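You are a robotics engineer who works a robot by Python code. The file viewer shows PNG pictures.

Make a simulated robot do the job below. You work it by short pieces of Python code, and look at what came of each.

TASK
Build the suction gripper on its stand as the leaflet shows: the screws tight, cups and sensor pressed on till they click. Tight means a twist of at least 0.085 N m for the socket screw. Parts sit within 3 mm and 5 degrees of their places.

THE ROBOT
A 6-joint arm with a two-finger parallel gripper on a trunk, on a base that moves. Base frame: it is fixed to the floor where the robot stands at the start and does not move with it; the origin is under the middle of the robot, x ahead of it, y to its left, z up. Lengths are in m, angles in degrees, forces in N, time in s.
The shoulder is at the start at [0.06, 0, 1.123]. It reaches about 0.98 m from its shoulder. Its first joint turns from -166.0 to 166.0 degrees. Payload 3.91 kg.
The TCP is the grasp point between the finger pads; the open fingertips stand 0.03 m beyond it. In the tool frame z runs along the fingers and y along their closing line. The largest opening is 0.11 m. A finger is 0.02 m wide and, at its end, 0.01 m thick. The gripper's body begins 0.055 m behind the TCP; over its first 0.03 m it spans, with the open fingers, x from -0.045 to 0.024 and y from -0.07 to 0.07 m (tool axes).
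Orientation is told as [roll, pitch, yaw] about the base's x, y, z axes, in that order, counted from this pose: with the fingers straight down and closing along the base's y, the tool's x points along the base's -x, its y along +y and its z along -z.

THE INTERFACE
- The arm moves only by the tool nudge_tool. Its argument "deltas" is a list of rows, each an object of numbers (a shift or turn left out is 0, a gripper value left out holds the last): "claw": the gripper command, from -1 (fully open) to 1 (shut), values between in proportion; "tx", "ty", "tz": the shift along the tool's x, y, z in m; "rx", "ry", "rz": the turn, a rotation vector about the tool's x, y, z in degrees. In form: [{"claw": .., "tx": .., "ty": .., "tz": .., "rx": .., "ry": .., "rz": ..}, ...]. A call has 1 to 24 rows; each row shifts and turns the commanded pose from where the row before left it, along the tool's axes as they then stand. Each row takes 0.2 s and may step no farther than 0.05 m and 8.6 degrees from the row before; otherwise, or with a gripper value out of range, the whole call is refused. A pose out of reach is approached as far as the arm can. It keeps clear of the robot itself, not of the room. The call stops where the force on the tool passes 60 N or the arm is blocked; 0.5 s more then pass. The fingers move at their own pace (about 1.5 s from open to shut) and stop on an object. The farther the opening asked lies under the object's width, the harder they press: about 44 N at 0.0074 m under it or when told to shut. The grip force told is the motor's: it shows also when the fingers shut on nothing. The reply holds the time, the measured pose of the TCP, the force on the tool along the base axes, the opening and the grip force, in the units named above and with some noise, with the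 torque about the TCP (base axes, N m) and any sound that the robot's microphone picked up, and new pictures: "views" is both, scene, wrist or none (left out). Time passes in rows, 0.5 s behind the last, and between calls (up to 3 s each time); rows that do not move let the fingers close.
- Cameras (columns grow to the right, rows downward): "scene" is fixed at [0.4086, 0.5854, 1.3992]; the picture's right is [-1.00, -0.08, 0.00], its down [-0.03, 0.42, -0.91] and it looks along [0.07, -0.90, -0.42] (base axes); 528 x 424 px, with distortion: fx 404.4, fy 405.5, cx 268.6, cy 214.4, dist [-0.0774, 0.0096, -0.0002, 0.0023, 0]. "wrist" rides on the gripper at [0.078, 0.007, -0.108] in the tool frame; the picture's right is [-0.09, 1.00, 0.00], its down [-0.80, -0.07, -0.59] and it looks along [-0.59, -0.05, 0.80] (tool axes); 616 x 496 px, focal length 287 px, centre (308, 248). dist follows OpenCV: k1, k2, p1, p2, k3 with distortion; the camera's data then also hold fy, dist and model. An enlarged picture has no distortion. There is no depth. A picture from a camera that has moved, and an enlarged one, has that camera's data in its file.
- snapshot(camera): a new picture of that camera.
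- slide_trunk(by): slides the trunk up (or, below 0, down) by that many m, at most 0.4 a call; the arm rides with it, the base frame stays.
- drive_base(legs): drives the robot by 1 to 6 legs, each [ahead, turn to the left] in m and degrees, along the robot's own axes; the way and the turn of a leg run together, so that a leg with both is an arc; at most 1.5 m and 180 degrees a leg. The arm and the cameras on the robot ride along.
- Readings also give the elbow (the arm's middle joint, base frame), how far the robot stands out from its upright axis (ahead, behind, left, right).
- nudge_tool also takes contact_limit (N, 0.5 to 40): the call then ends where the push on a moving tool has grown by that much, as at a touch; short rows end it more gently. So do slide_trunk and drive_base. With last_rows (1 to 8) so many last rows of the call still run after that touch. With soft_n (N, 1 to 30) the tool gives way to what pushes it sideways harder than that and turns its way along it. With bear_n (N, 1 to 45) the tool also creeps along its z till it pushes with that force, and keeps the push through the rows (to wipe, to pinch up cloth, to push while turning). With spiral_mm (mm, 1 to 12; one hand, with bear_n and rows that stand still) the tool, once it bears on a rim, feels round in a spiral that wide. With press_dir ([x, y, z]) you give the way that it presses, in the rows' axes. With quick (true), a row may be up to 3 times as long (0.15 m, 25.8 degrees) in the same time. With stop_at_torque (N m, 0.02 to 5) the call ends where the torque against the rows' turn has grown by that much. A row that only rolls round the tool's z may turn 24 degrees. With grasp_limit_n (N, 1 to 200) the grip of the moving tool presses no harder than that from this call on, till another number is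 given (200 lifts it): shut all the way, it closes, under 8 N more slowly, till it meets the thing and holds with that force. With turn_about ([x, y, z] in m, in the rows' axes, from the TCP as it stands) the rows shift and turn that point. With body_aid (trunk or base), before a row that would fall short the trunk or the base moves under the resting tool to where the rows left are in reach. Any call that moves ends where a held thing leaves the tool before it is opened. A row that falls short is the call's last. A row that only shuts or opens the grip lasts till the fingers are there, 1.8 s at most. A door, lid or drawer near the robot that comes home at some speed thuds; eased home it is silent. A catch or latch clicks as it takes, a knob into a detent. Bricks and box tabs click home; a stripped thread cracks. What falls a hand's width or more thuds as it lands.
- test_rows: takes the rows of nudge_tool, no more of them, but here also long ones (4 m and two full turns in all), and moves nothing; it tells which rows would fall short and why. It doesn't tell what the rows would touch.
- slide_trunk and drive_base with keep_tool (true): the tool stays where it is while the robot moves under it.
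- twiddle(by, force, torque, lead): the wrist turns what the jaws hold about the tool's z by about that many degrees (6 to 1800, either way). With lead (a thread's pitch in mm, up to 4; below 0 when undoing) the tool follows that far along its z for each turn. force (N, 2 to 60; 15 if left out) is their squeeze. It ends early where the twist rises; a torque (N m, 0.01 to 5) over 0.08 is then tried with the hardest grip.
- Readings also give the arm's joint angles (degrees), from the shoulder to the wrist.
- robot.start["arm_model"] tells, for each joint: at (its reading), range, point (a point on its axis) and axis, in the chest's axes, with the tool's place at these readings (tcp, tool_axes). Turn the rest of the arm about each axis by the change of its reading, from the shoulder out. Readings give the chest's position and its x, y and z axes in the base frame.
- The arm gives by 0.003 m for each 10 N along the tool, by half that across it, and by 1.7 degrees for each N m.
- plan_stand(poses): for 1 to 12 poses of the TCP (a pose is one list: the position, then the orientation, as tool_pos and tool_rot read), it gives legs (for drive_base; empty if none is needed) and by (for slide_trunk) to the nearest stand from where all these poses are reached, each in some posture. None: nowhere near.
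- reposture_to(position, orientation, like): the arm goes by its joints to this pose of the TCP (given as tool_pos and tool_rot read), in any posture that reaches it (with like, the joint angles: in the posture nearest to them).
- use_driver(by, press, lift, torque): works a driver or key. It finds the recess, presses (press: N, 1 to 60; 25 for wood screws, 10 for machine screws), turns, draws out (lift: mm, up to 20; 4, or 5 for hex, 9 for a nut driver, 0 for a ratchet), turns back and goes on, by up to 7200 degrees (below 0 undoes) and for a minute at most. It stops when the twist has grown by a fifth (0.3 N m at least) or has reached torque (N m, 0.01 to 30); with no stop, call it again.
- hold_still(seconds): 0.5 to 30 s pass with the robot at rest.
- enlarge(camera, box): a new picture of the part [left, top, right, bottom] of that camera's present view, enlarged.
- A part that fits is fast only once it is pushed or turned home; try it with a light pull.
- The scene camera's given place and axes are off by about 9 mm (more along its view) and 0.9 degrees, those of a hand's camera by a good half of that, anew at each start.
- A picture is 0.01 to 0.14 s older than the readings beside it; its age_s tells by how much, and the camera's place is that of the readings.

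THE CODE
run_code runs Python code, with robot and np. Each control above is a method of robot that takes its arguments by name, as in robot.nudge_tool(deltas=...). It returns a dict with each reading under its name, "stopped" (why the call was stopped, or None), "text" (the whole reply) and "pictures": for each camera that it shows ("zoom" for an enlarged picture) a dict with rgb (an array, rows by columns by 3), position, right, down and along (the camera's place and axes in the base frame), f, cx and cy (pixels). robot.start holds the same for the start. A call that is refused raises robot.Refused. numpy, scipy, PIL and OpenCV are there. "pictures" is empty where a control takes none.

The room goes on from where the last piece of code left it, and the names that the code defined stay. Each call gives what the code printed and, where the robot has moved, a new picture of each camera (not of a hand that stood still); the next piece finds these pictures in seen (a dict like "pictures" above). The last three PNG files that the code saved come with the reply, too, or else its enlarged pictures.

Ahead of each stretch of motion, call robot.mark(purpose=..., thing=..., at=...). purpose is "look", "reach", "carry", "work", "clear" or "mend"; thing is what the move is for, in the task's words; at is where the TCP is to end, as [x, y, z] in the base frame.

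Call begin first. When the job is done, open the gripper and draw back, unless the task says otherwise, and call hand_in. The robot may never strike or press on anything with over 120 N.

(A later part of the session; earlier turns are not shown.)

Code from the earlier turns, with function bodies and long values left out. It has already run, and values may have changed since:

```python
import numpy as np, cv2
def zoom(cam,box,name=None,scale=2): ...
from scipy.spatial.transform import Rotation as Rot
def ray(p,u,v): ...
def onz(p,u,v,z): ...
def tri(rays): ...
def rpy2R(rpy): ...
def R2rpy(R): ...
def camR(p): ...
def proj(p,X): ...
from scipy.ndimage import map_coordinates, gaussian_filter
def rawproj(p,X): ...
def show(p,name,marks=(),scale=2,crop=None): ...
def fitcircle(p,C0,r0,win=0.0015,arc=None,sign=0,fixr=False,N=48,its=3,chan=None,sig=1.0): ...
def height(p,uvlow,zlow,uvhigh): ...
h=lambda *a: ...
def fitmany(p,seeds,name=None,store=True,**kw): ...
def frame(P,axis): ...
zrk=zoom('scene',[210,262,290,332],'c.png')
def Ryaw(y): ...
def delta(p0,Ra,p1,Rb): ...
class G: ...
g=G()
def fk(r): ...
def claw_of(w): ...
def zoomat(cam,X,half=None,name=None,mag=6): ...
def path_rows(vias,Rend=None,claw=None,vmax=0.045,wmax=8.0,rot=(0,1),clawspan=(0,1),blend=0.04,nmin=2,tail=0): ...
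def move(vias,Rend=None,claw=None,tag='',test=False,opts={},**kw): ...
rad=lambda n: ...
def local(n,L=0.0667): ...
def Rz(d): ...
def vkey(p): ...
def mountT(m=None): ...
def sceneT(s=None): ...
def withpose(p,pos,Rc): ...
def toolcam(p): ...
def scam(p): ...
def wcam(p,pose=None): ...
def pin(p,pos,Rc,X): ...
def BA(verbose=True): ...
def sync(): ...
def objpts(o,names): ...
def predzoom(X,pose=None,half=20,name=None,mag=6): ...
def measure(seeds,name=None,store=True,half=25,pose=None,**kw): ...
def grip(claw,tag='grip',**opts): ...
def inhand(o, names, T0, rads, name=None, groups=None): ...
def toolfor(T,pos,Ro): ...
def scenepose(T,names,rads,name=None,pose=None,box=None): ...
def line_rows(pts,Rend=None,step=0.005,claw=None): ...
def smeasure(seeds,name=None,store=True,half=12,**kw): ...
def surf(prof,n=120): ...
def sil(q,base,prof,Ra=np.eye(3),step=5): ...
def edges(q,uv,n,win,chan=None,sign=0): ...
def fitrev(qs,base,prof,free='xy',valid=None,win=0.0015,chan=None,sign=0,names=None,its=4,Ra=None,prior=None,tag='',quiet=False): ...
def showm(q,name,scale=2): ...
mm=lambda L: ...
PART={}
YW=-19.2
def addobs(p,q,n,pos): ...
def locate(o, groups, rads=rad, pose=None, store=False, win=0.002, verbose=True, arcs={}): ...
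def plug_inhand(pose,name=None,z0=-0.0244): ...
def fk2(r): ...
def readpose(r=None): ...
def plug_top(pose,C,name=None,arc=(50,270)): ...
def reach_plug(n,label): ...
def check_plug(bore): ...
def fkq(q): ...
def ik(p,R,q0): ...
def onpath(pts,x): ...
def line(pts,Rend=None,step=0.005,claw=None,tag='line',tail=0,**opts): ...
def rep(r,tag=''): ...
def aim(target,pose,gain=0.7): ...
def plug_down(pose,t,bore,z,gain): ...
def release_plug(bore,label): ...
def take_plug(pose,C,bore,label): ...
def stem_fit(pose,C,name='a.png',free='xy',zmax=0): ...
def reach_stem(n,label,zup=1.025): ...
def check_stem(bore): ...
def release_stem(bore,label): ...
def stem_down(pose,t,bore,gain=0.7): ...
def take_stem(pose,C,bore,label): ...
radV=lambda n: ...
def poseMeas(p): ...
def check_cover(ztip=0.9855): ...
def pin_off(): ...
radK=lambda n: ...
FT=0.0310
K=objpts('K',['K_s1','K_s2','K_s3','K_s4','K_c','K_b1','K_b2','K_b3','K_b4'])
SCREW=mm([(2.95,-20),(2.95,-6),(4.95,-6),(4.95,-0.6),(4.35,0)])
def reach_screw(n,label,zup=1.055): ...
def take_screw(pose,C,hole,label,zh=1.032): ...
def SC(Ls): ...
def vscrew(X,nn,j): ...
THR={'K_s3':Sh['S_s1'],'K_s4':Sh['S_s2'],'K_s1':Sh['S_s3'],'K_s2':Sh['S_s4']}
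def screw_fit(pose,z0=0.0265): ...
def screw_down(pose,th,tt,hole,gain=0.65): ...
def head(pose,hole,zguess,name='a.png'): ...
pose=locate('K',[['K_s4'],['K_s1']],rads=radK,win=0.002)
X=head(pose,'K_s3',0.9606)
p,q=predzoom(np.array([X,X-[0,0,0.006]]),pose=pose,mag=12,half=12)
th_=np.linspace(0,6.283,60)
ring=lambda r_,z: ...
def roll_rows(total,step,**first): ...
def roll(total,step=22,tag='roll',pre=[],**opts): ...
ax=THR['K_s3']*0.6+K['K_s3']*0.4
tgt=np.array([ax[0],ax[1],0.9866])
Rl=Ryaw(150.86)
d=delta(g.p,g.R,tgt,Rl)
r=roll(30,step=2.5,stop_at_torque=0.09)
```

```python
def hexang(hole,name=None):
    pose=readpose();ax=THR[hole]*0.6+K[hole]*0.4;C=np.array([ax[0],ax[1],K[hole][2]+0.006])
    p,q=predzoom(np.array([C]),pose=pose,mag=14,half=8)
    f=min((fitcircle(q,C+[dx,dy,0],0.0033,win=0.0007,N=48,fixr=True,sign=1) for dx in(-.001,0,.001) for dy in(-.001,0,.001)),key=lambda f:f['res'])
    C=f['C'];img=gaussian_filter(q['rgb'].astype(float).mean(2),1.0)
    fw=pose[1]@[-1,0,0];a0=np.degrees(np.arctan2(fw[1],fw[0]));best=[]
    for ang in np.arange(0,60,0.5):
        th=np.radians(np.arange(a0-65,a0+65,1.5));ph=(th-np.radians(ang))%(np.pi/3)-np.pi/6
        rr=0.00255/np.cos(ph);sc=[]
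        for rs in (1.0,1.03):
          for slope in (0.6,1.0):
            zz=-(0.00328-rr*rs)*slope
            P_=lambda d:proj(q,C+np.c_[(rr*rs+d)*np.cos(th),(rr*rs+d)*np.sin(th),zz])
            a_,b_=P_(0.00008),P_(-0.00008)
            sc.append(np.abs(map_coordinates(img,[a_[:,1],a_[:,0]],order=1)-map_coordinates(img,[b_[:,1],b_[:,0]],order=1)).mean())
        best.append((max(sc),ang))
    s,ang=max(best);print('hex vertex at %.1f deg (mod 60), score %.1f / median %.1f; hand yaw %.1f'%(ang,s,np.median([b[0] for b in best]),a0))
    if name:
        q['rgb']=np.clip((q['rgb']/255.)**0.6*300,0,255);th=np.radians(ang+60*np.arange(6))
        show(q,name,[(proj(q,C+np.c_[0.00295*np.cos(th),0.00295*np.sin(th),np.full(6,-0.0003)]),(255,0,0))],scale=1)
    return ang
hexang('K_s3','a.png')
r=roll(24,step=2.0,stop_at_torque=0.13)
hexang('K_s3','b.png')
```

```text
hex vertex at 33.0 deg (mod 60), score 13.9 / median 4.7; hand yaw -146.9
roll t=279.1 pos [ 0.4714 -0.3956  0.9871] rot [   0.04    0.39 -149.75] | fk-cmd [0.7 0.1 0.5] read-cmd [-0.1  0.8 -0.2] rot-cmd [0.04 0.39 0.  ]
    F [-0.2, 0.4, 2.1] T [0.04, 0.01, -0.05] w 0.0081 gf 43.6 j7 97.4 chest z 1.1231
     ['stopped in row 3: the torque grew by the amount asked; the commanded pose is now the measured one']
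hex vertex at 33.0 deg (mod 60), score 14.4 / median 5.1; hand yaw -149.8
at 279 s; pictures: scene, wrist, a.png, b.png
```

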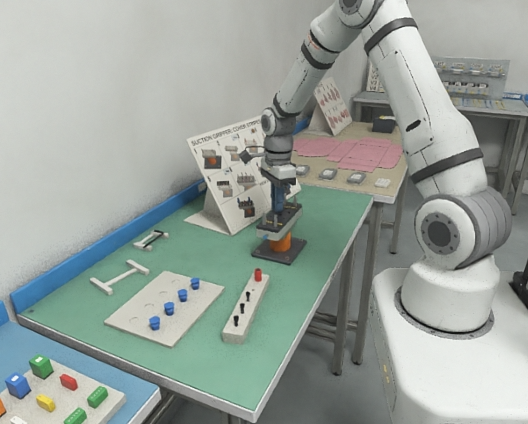

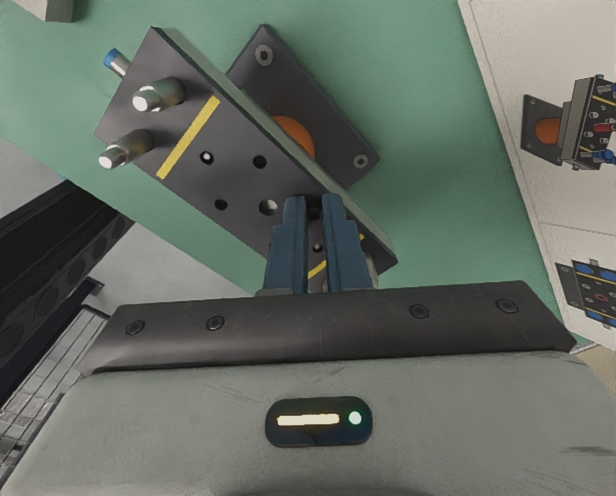

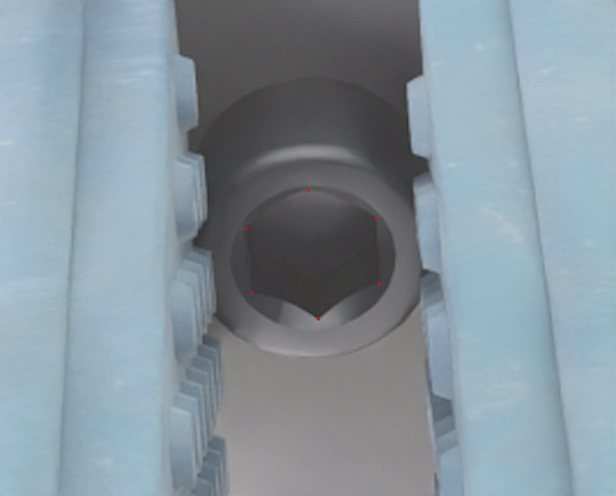

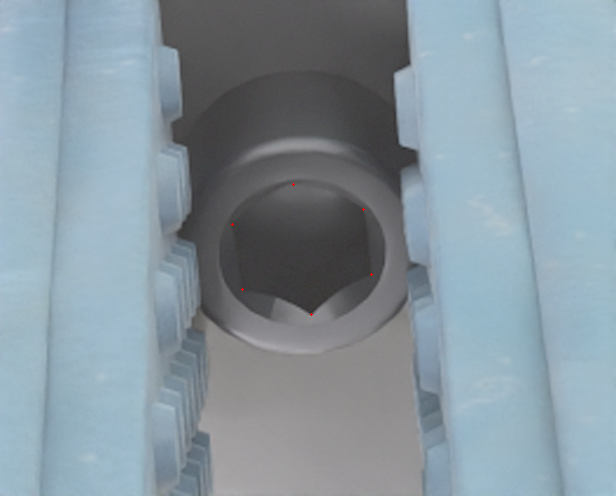

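```python
pose=readpose();g.p,g.R=pose[0].copy(),pose[1].copy();print(g.p,R2rpy(g.R))
robot.mark(purpose='clear',thing='first screw',at=[g.p[0],g.p[1],1.03])
r=grip(claw_of(0.020))
def reach_screw(n,label,zup=1.055):
    P=PART[n]
    robot.mark(purpose='reach',thing=label,at=[P[0],P[1],0.920])
    r=move([[g.p[0],g.p[1],zup],[P[0],P[1],1.01],[P[0],P[1],0.931]],Ryaw(YW),claw_of(0.020),rot=(0.03,0.93),clawspan=(0.25,1),blend=0.035,wmax=8.4)
    pose=readpose();print('pose',pose[0],R2rpy(pose[1]))
    p,q=predzoom(np.array([P,P-[0,0,0.02]]),pose=pose,mag=8,half=15)
    f=fitrev(q,P,SCREW,'xy',sign=1,win=0.003,valid=lambda X,nn,j:X[:,2]>-0.018,tag='wrist')
    qs=scam(zrk)
    f2=fitrev([q,qs],f['pos'],SCREW,'xyzrt',sign=1,win=0.001,valid=lambda X,nn,j:X[:,2]>-0.018,tag='both')
    show(q,'a.png',q['_marks'],scale=1)
    return pose,f,f2
pose,f,f2=reach_screw('R3','second screw')
```

```text
[ 0.4711 -0.3951  0.9868] [   0.0165    0.4077 -149.7959]
grip t=279.9 pos [ 0.4714 -0.3956  0.9871] rot [   0.04    0.39 -149.75] | fk-cmd [ 0.3 -0.5  0.2] read-cmd [-0.4  0.3 -0.7] rot-cmd [ 0.03 -0.02  0.04]
    F [1.0, -0.4, -0.2] T [0.02, 0.0, 0.01] w 0.0202 gf 0.1 j7 97.4 chest z 1.123
     ['mean force: [-0.07, 0.05, 0.31]']
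 (21 rows) t=284.6 pos [ 0.5157 -0.1092  0.9319] rot [ -0.04   0.2  -19.1 ] | fk-cmd [0.2 1.4 0.9] read-cmd [-0.4  2.6  0.7] rot-cmd [-0.04  0.2   0.1 ]
    F [-0.4, -0.1, 0.5] T [-0.05, 0.01, 0.02] w 0.0202 gf 0.0 j7 2.2 chest z 1.1231
pose [ 0.5157 -0.1093  0.9321] [ -0.0608   0.1477 -19.0855]
wrist [ 0.5151 -0.1097  0.8942] shift [-0.47  0.85 -0.  ] dr -0.00 tilt [ 0. -0.] res mm [0.041] n [79]
both [ 0.5153 -0.1098  0.8938] shift [ 0.22 -0.08 -0.44] dr -0.02 tilt [-0.1 -0.5] res mm [0.024, 0.16] n [79, 24]
at 285 s; pictures: scene, wrist, a.png
```

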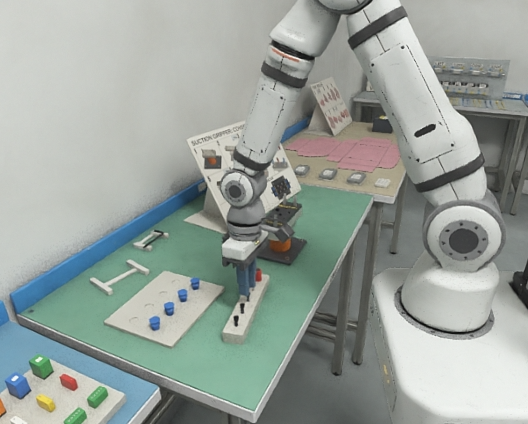

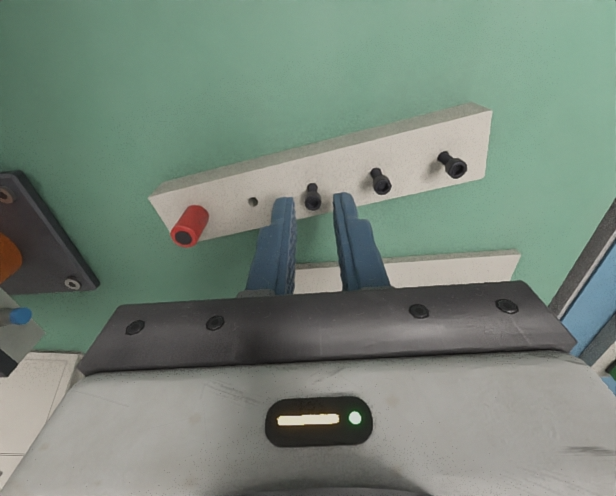

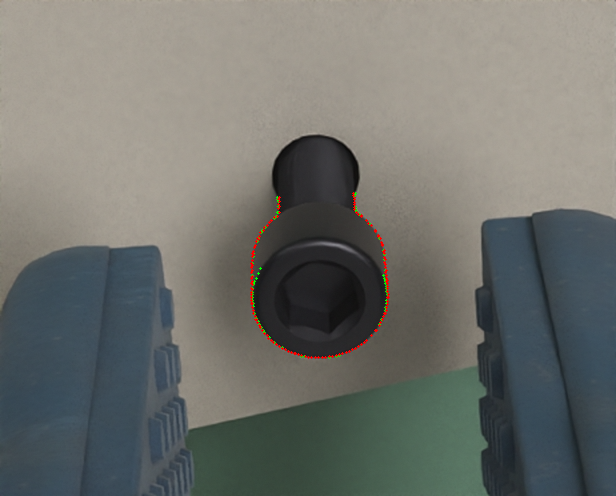

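```python
import inspect
take_screw(pose,f2['pos'],'K_s2','second screw',zh=1.026)
pose=readpose();print(pose[0],R2rpy(pose[1]))
```

```text
line (3 rows) t=285.7 pos [ 0.5157 -0.1112  0.9202] rot [ -0.04   0.1  -19.2 ] | fk-cmd [ 0.5 -0.5  0.6] read-cmd [ 0.1 -0.2 -0.8] rot-cmd [-0.04  0.1   0.  ]
    F [1.1, 0.2, 0.1] T [0.0, -0.01, -0.01] w 0.0202 gf 0.0 j7 2.0 chest z 1.123
grip t=286.6 pos [ 0.5156 -0.1113  0.9208] rot [ -0.07   0.11 -19.11] | fk-cmd [ 0.5 -0.6  1.2] read-cmd [-0.1 -0.1 -0.3] rot-cmd [-0.07  0.11  0.09]
    F [-0.6, -0.5, 1.1] T [0.02, -0.01, -0.04] w 0.0086 gf 29.4 j7 2.0 chest z 1.123
     ['mean force: [-0.01, -0.05, 0.25]']
 (12 rows) t=289.5 pos [ 0.4507 -0.349   1.0271] rot [ -0.12   0.08 -19.15] | fk-cmd [-1.2 -2.   1.1] read-cmd [-0.  -0.1 -0.1] rot-cmd [-0.12  0.08  0.05]
    F [0.4, 0.9, -0.4] T [-0.01, -0.02, -0.01] w 0.0085 gf 24.7 j7 -30.8 chest z 1.1231
[ 0.451  -0.3487  1.027 ] [ -0.095    0.0835 -19.117 ]
at 289 s; pictures: scene, wrist
```

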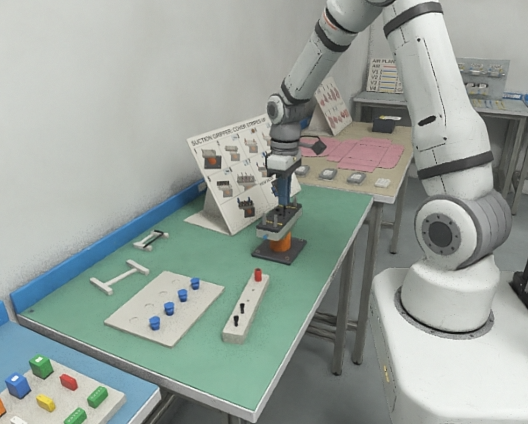

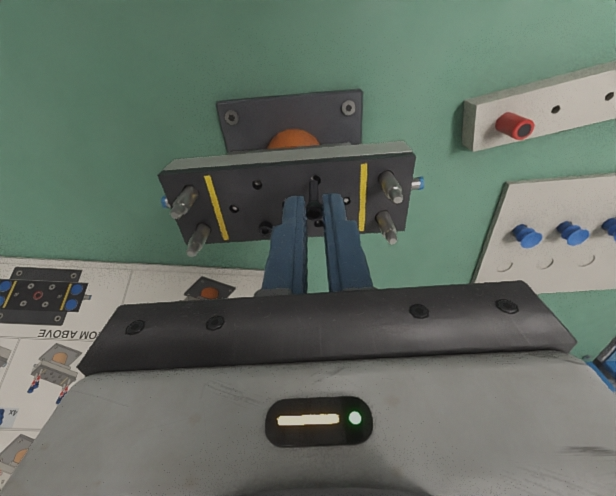

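```python
pose=locate('K',[['K_s4'],['K_s2'],['K_d1'],['K_d2'],['K_s1']],rads=radK,win=0.002)
th,tt=screw_fit(pose);print(th*1000,tt*1000)
```

```text
reject K_d1 0.00015065352818113462 0.002226173774508054
reject K_d2 0.00021737395276210931 0.002928403151108419
located [ 0.4508 -0.3485  1.0267] [ -0.11   0.11 -19.07] shift [-0.25  0.24 -0.3 ] [-0.01  0.03  0.04] n 3 cost 0.8
screw [ 0.4501 -0.3484  1.001 ] shift [-0.14 -0.05  0.81] dr -0.00 tilt [-0.1 -1. ] res mm [0.017, 0.325] n [110, 41]
[ 0.617  -0.0927 25.6865] [-0.1783  0.1702 66.6779]
at 289 s; pictures: a.png, b.png
```

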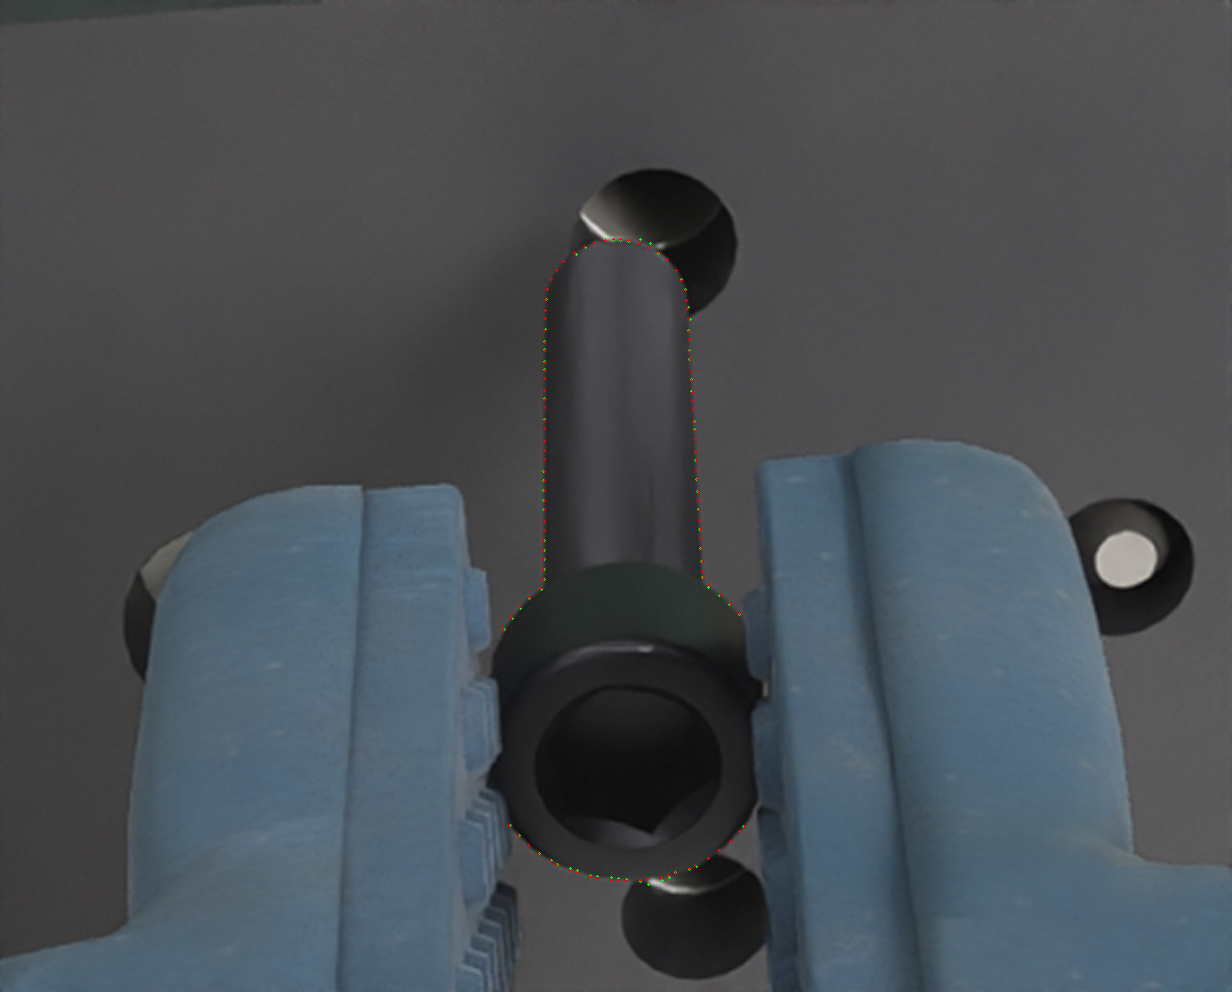

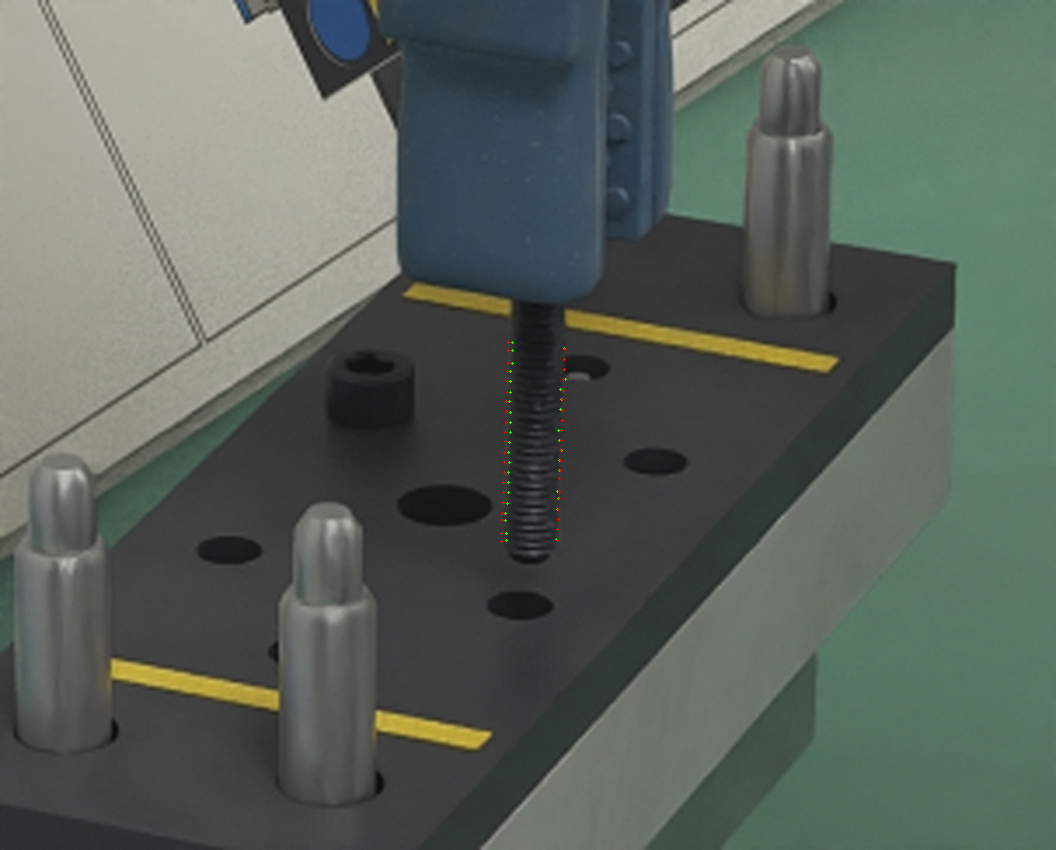

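```python
r=screw_down(pose,th,tt,'K_s2')
pose=locate('K',[['K_s4'],['K_d1'],['K_d2'],['K_s1'],['K_c']],rads=radK,win=0.002)
ax=THR['K_s2']*0.6+K['K_s2']*0.4;print('axis',ax,'TCP-axis mm',(pose[0]-ax)[:2]*1000)
X=head(pose,'K_s2',0.9648)
```

```text
line (11 rows) t=292.4 pos [ 0.4526 -0.3463  0.9906] rot [ -0.05   0.15 -19.03] | fk-cmd [-0.2 -0.3  2.6] read-cmd [-1.7 -0.8  2.6] rot-cmd [-0.05  0.15  0.17]
    F [-0.2, -0.1, 1.5] T [-0.04, 0.02, 0.04] w 0.0085 gf 24.4 j7 -30.5 chest z 1.123
     ["stopped in row 11: the force on the tool changed by as much as was asked; the commanded pose now lies on the row's line, as far along as the tool got"]
reject K_d1 0.00028863066517881937 0.004925940549679082
reject K_d2 0.00019658865867202375 0.0030038360628371454
reject K_c 0.00029988108691062464 0.004842266403555915
located [ 0.4524 -0.3466  0.9906] [ -0.06   0.13 -19.06] shift [-0.15  0.09  0.13] [ 0. -0. -0.] n 2 cost 0.1
axis [ 0.452  -0.3466  0.9366] TCP-axis mm [ 0.4554 -0.0099]
head: r 3.289 at z 0.9638 res 0.014 | on axis: top over cover 10.19 mm, side miss 0.02 mm | r there 3.266
at 292 s; pictures: scene, wrist, a.png
```

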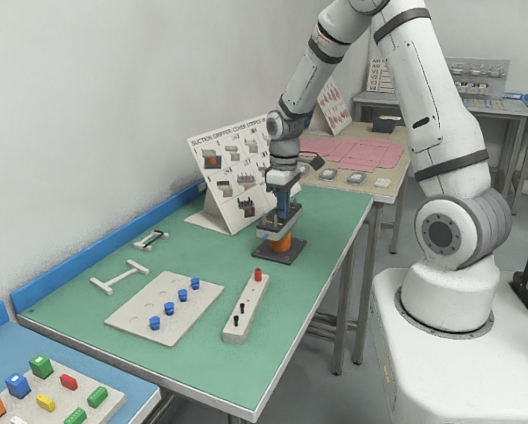

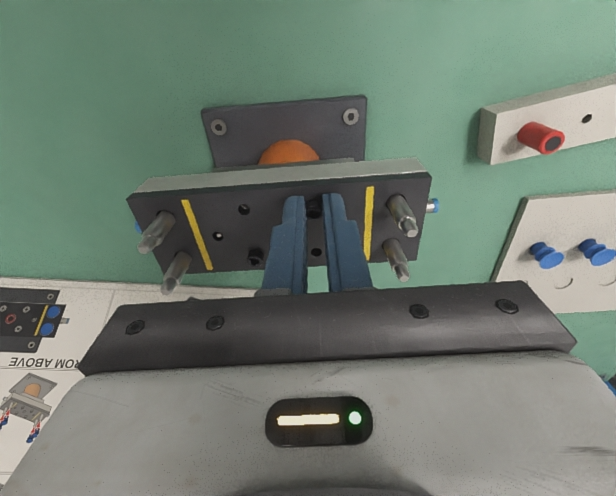

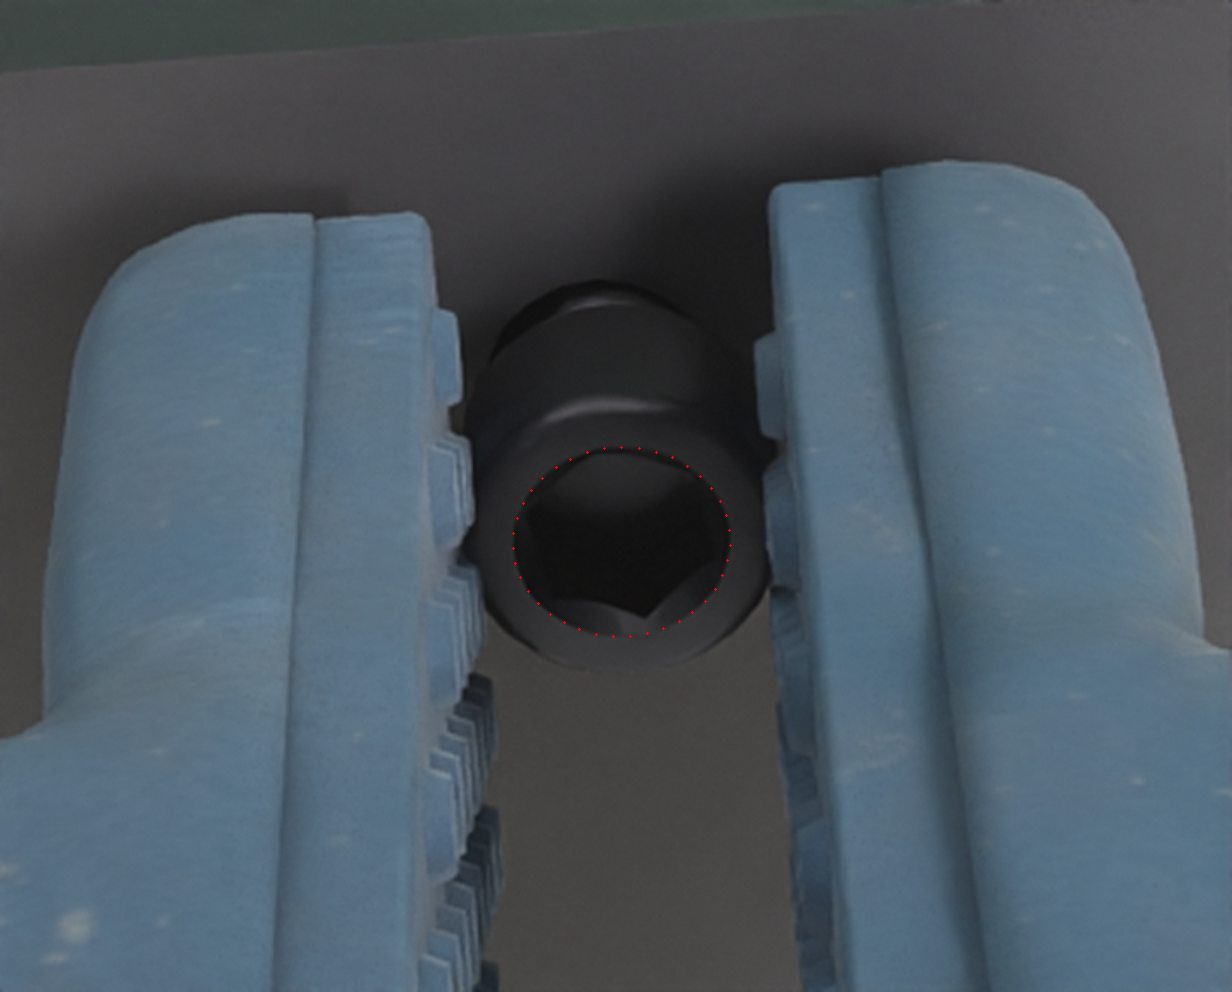

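```python
robot.mark(purpose='work',thing='turn the second screw tight',at=[ax[0],ax[1],0.987])
r=robot.twiddle(by=1700,force=15,lead=1.0,torque=0.115)
print(r['text']);g.last=r
pose=readpose();g.p,g.R=pose[0].copy(),pose[1].copy()
print(pose[0],R2rpy(pose[1]))
X=head(pose,'K_s2',0.9618)
```

```text
clock: 356.9
tool_pos: [0.4521, -0.3466, 0.9885]
tool_rot: [-0.1, 0.0, 159.3]
contact_force: [0.7, -0.3, -0.2]
mean force: [0.06, -0.16, 0.22]
wrist_torque: [-0.02, -0.01, 0.0]
gripper_width: 0.0159
grip_force: 0.0
joint angles: [49.9, 25.2, 0.0, 118.6, 0.1, 36.3, 150.7]
elbow: [0.2891, -0.1557, 1.4681]
trunk travel left (down, up): [-0.548, 0.062]
robot x, y, heading: [0.1, 0.0001, -0.0]
stands out: [0.449, 0.26, 0.263, 0.407]
chest position: [0.0996, 0.0009, 1.123]
chest axes: [[1.0, 0.0, -0.0001], [0.0, 1.0, 0.0], [0.0001, 0.0, 1.0]]
fingers rolled: 1260.0
strokes: 8
[ 0.4518 -0.3467  0.9884] [ -0.0953  -0.0585 159.3229]
head: r 3.284 at z 0.9608 res 0.011 | on axis: top over cover 7.10 mm, side miss 0.11 mm | r there 3.264
at 357 s; pictures: scene, wrist, a.png
```

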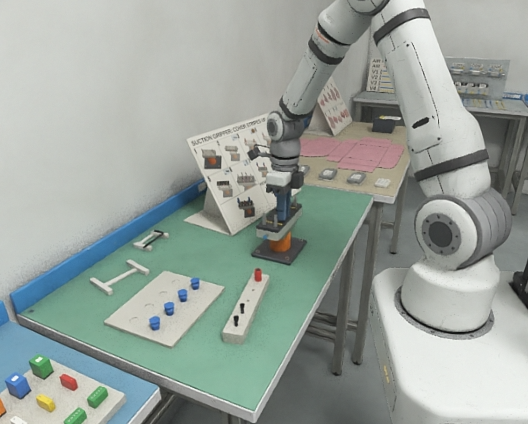

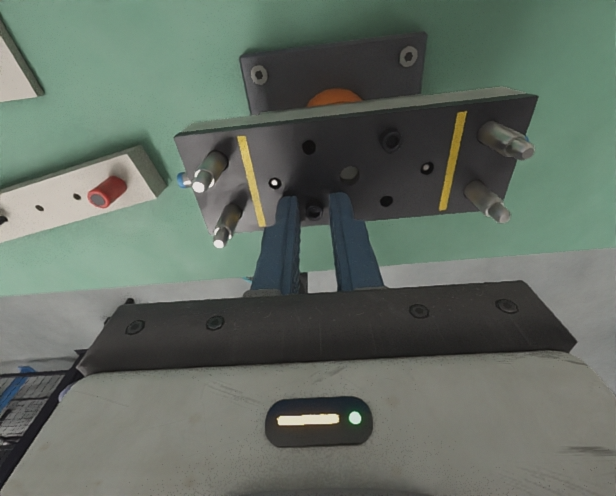

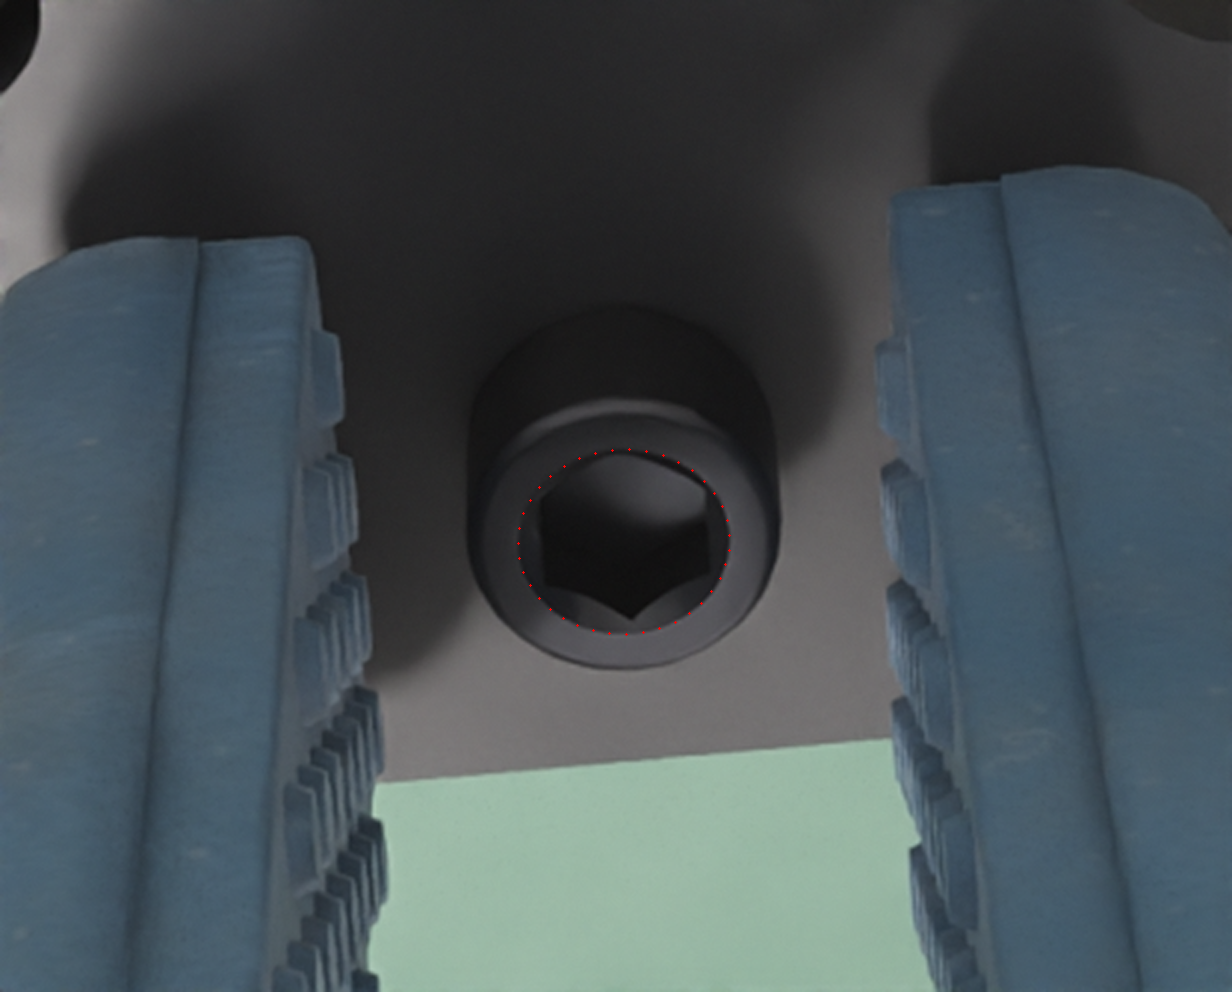

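```python
r=robot.twiddle(by=560,force=15,lead=1.0,torque=0.115)
print(r['text']);g.last=r
pose=readpose();g.p,g.R=pose[0].copy(),pose[1].copy()
print(pose[0],R2rpy(pose[1]))
X=head(pose,'K_s2',0.9606);a1=hexang('K_s2','b.png')
```

```text
clock: 378.1
tool_pos: [0.4523, -0.3469, 0.9882]
tool_rot: [-0.7, 0.1, -145.1]
contact_force: [0.0, 0.2, -0.1]
mean force: [0.02, -0.1, -0.11]
wrist_torque: [0.0, 0.0, -0.02]
gripper_width: 0.0147
grip_force: 0.1
joint angles: [50.0, 25.5, 0.0, 118.2, 0.5, 37.0, 94.8]
elbow: [0.2925, -0.1584, 1.4673]
trunk travel left (down, up): [-0.548, 0.062]
robot x, y, heading: [0.1, 0.0001, -0.0]
stands out: [0.447, 0.26, 0.263, 0.409]
chest position: [0.0996, 0.0009, 1.123]
chest axes: [[1.0, 0.0, -0.0001], [0.0, 1.0, 0.0], [0.0001, 0.0, 1.0]]
fingers rolled: 135.0
strokes: 3
stopped: the twist at the wrist rose to the torque asked for
[ 0.4522 -0.3469  0.988 ] [  -0.6937    0.2154 -145.161 ]
head: r 3.313 at z 0.9596 res 0.026 | on axis: top over cover 6.52 mm, side miss 0.03 mm | r there 3.278
hex vertex at 38.0 deg (mod 60), score 21.8 / median 6.6; hand yaw -145.2
at 378 s; pictures: scene, wrist, a.png, b.png
```

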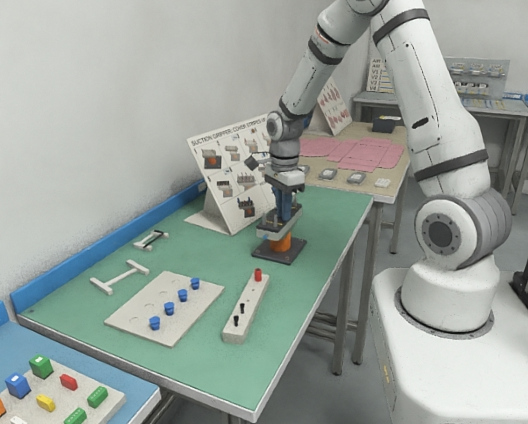

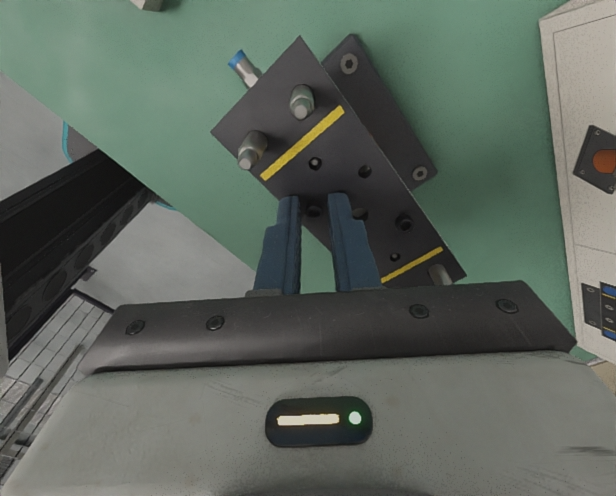

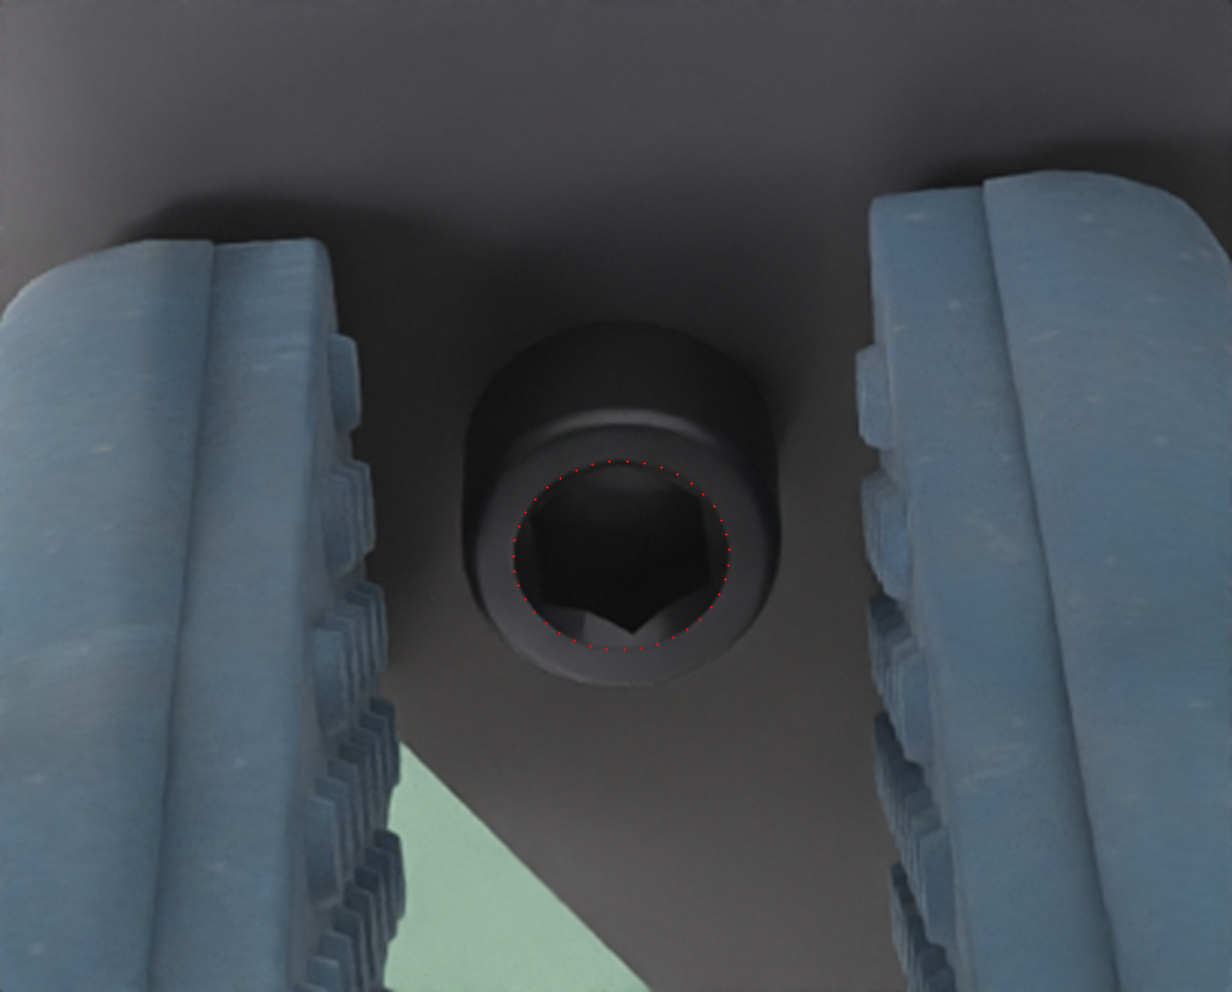

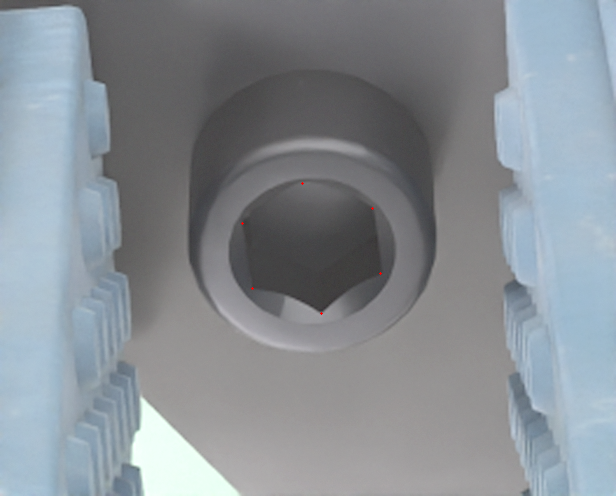

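```python
pose=locate('K',[['K_s4'],['K_d1'],['K_d2'],['K_s1'],['K_c']],rads=radK,win=0.002)
print('TCP-axis mm',(pose[0]-ax)[:2]*1000)
X=head(pose,'K_s2',0.9606);X=head(pose,'K_s3',0.9606,'c.png')
qs=scam(zoomat('scene',np.array([K['K_s2']+[0,0,0.004],K['K_s3']+[0,0,0.004]])-g.sc[:3],name='b.png',mag=12))
```

```text
reject K_s4 0.00040803449412495215 0.005371394678130548
reject K_c 0.00020476893295693493 0.004767259710252261
located [ 0.4525 -0.3469  0.9879] [  -0.7     0.23 -145.11] shift [ 0.29  0.04 -0.09] [ 0.01 -0.01  0.06] n 3 cost 0.5
TCP-axis mm [ 0.5245 -0.2923]
head: r 3.304 at z 0.9596 res 0.027 | on axis: top over cover 5.95 mm, side miss 0.07 mm | r there 3.282
head: r 3.252 at z 0.9586 res 0.097 | on axis: top over cover 3.81 mm, side miss 0.09 mm | r there 3.257
at 378 s; pictures: a.png, c.png, b.png
```

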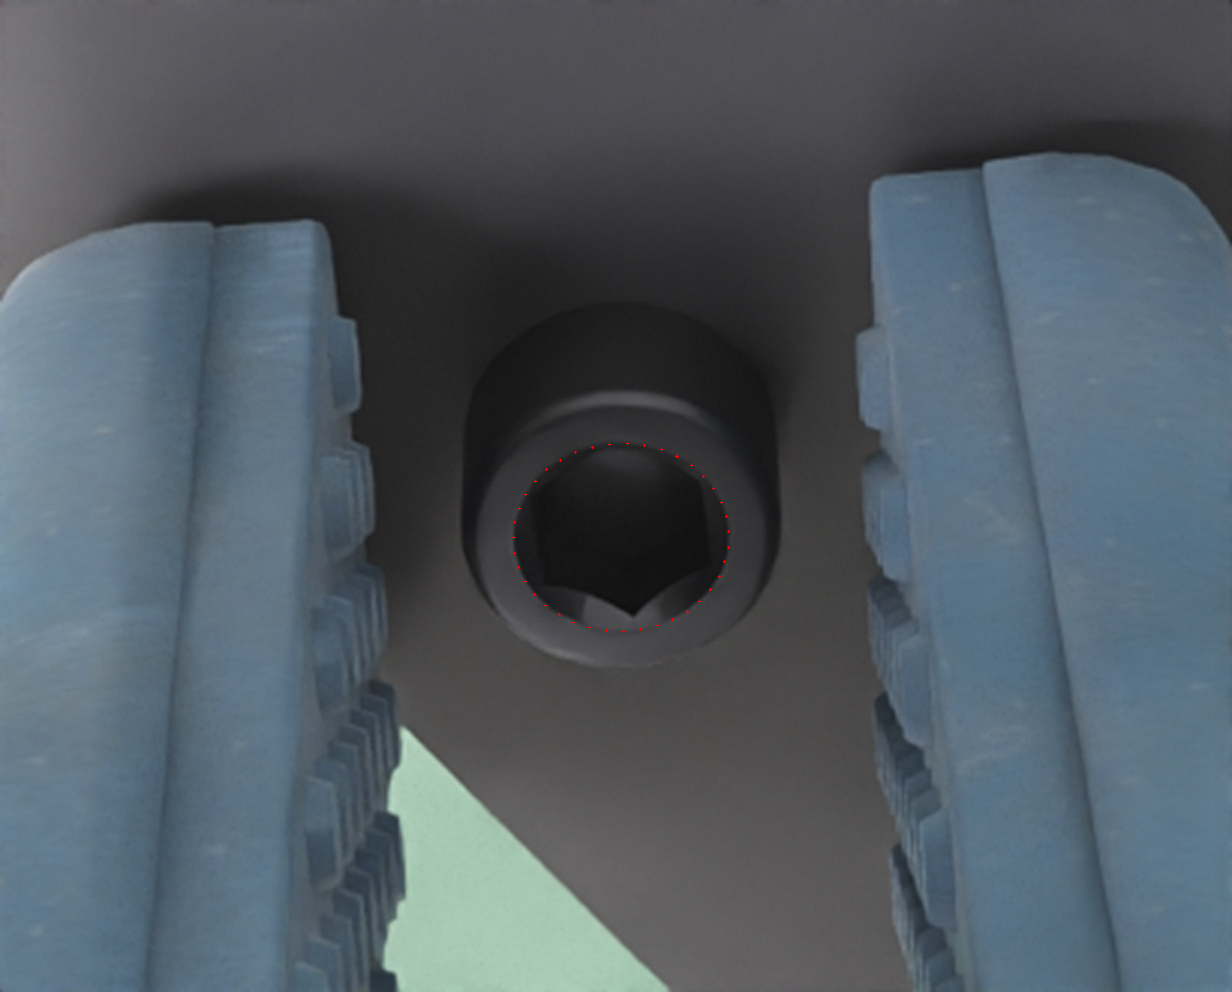

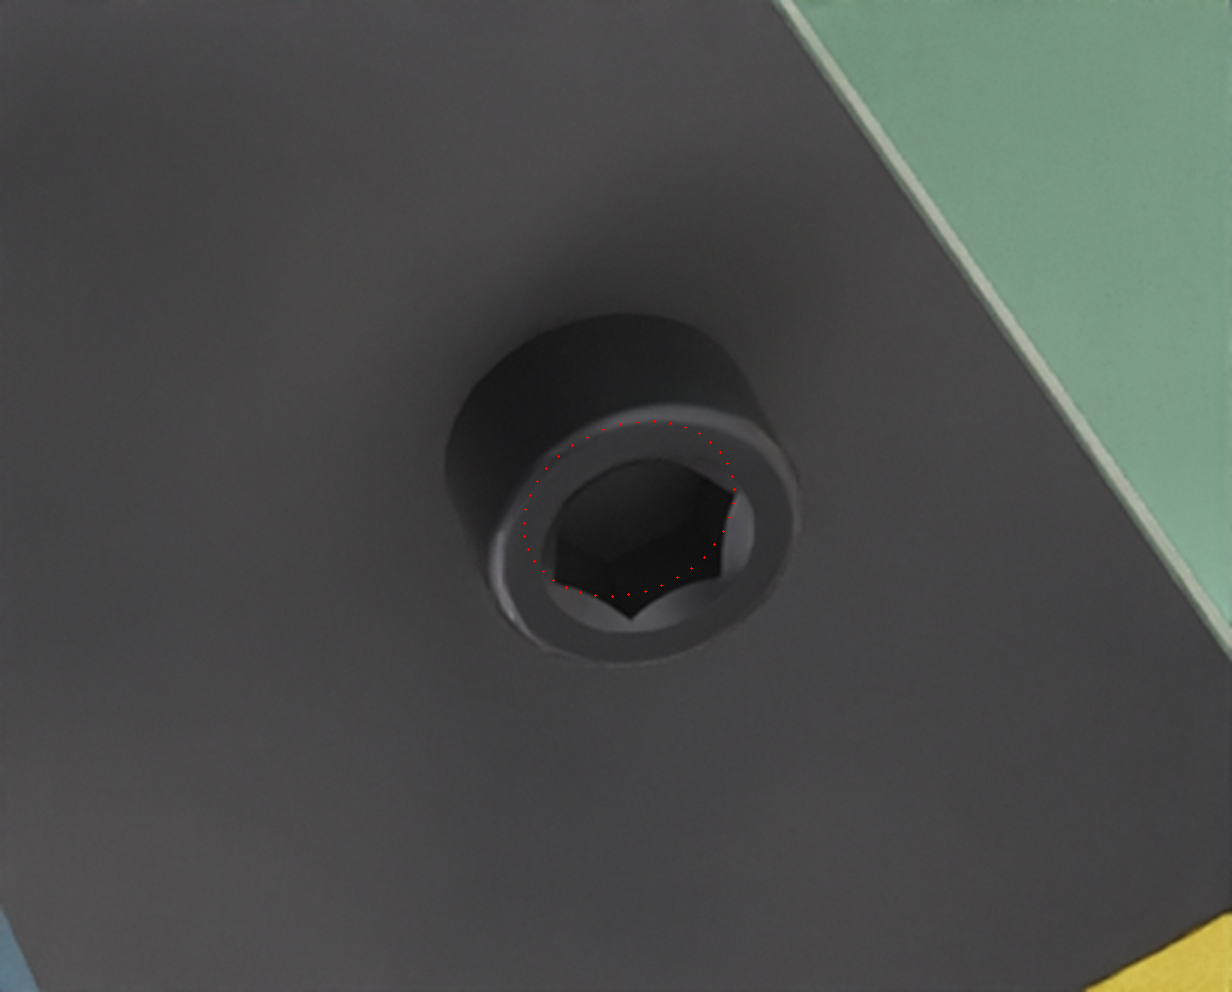

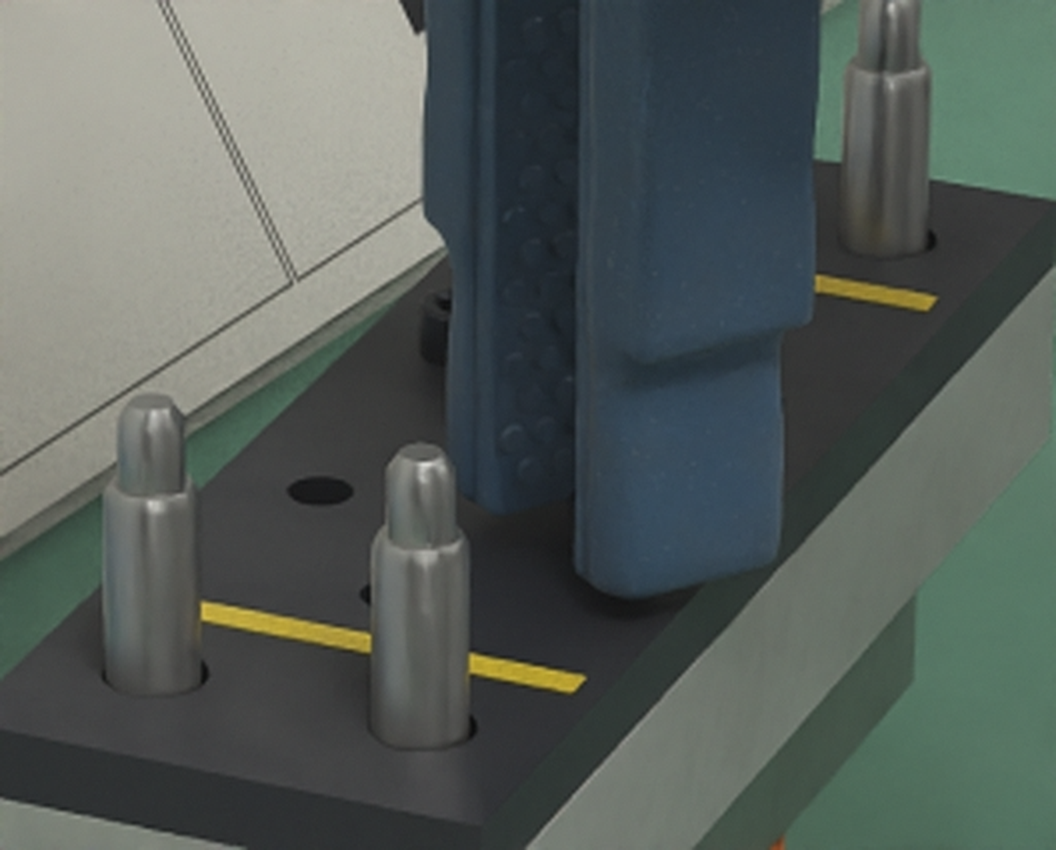

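```python
r=line([[ax[0],ax[1],0.9870]-(pose[0]-g.p)],g.R,step=0.005)
r=grip(1.0,grasp_limit_n=200)
r=roll(20,step=2.0,stop_at_torque=0.13)
print(r['text'])
a2=hexang('K_s2','b.png')
```

```text
line (1 rows) t=378.8 pos [ 0.4511 -0.3471  0.9883] rot [  -0.63    0.24 -145.1 ] | fk-cmd [-0.6 -0.5  1.2] read-cmd [-1.1 -0.1  1.1] rot-cmd [0.06 0.02 0.06]
    F [-0.5, 0.4, -0.4] T [-0.03, 0.03, 0.02] w 0.0147 gf 0.0 j7 94.6 chest z 1.123
grip t=379.3 pos [ 0.4513 -0.3474  0.9883] rot [  -0.53    0.25 -145.1 ] | fk-cmd [-0.4 -0.8  1.2] read-cmd [-0.8 -0.4  1.1] rot-cmd [0.16 0.03 0.06]
    F [1.1, -0.4, 0.8] T [-0.06, -0.03, -0.02] w 0.0077 gf 43.3 j7 94.6 chest z 1.1231
     ['mean force: [-0.09, -0.21, 0.01]']
roll t=380.1 pos [ 0.4517 -0.3469  0.9879] rot [  -0.43    0.19 -146.02] | fk-cmd [-0.  -0.3  0.8] read-cmd [-0.8 -0.3  1.1] rot-cmd [ 0.27 -0.01 -0.  ]
    F [0.4, -0.2, 0.7] T [-0.03, -0.04, 0.02] w 0.0075 gf 43.5 j7 95.7 chest z 1.1231
     ['stopped in row 2: the torque grew by the amount asked; the commanded pose is now the measured one']
clock: 380.1
tool_pos: [0.4509, -0.3469, 0.9882]
tool_rot: [-0.4, 0.2, -146.0]
contact_force: [0.4, -0.2, 0.7]
wrist_torque: [-0.03, -0.04, 0.02]
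gripper_width: 0.0075
grip_force: 43.5
joint angles: [50.0, 25.4, 0.0, 118.4, 0.4, 36.6, 95.7]
elbow: [0.2926, -0.1568, 1.47]
joints allow a turn about the tool's z of: [70.0, -260.0]
trunk travel left (down, up): [-0.548, 0.062]
robot x, y, heading: [0.1, 0.0001, -0.0]
stands out: [0.447, 0.26, 0.263, 0.409]
chest position: [0.0995, 0.0009, 1.1231]
chest axes: [[1.0, 0.0, 0.0], [0.0, 1.0, 0.0], [0.0, 0.0, 1.0]]
stopped in row 2: the torque grew by the amount asked; the commanded pose is now the measured one
hex vertex at 35.5 deg (mod 60), score 16.4 / median 5.2; hand yaw -146.0
at 380 s; pictures: scene, wrist, b.png
```

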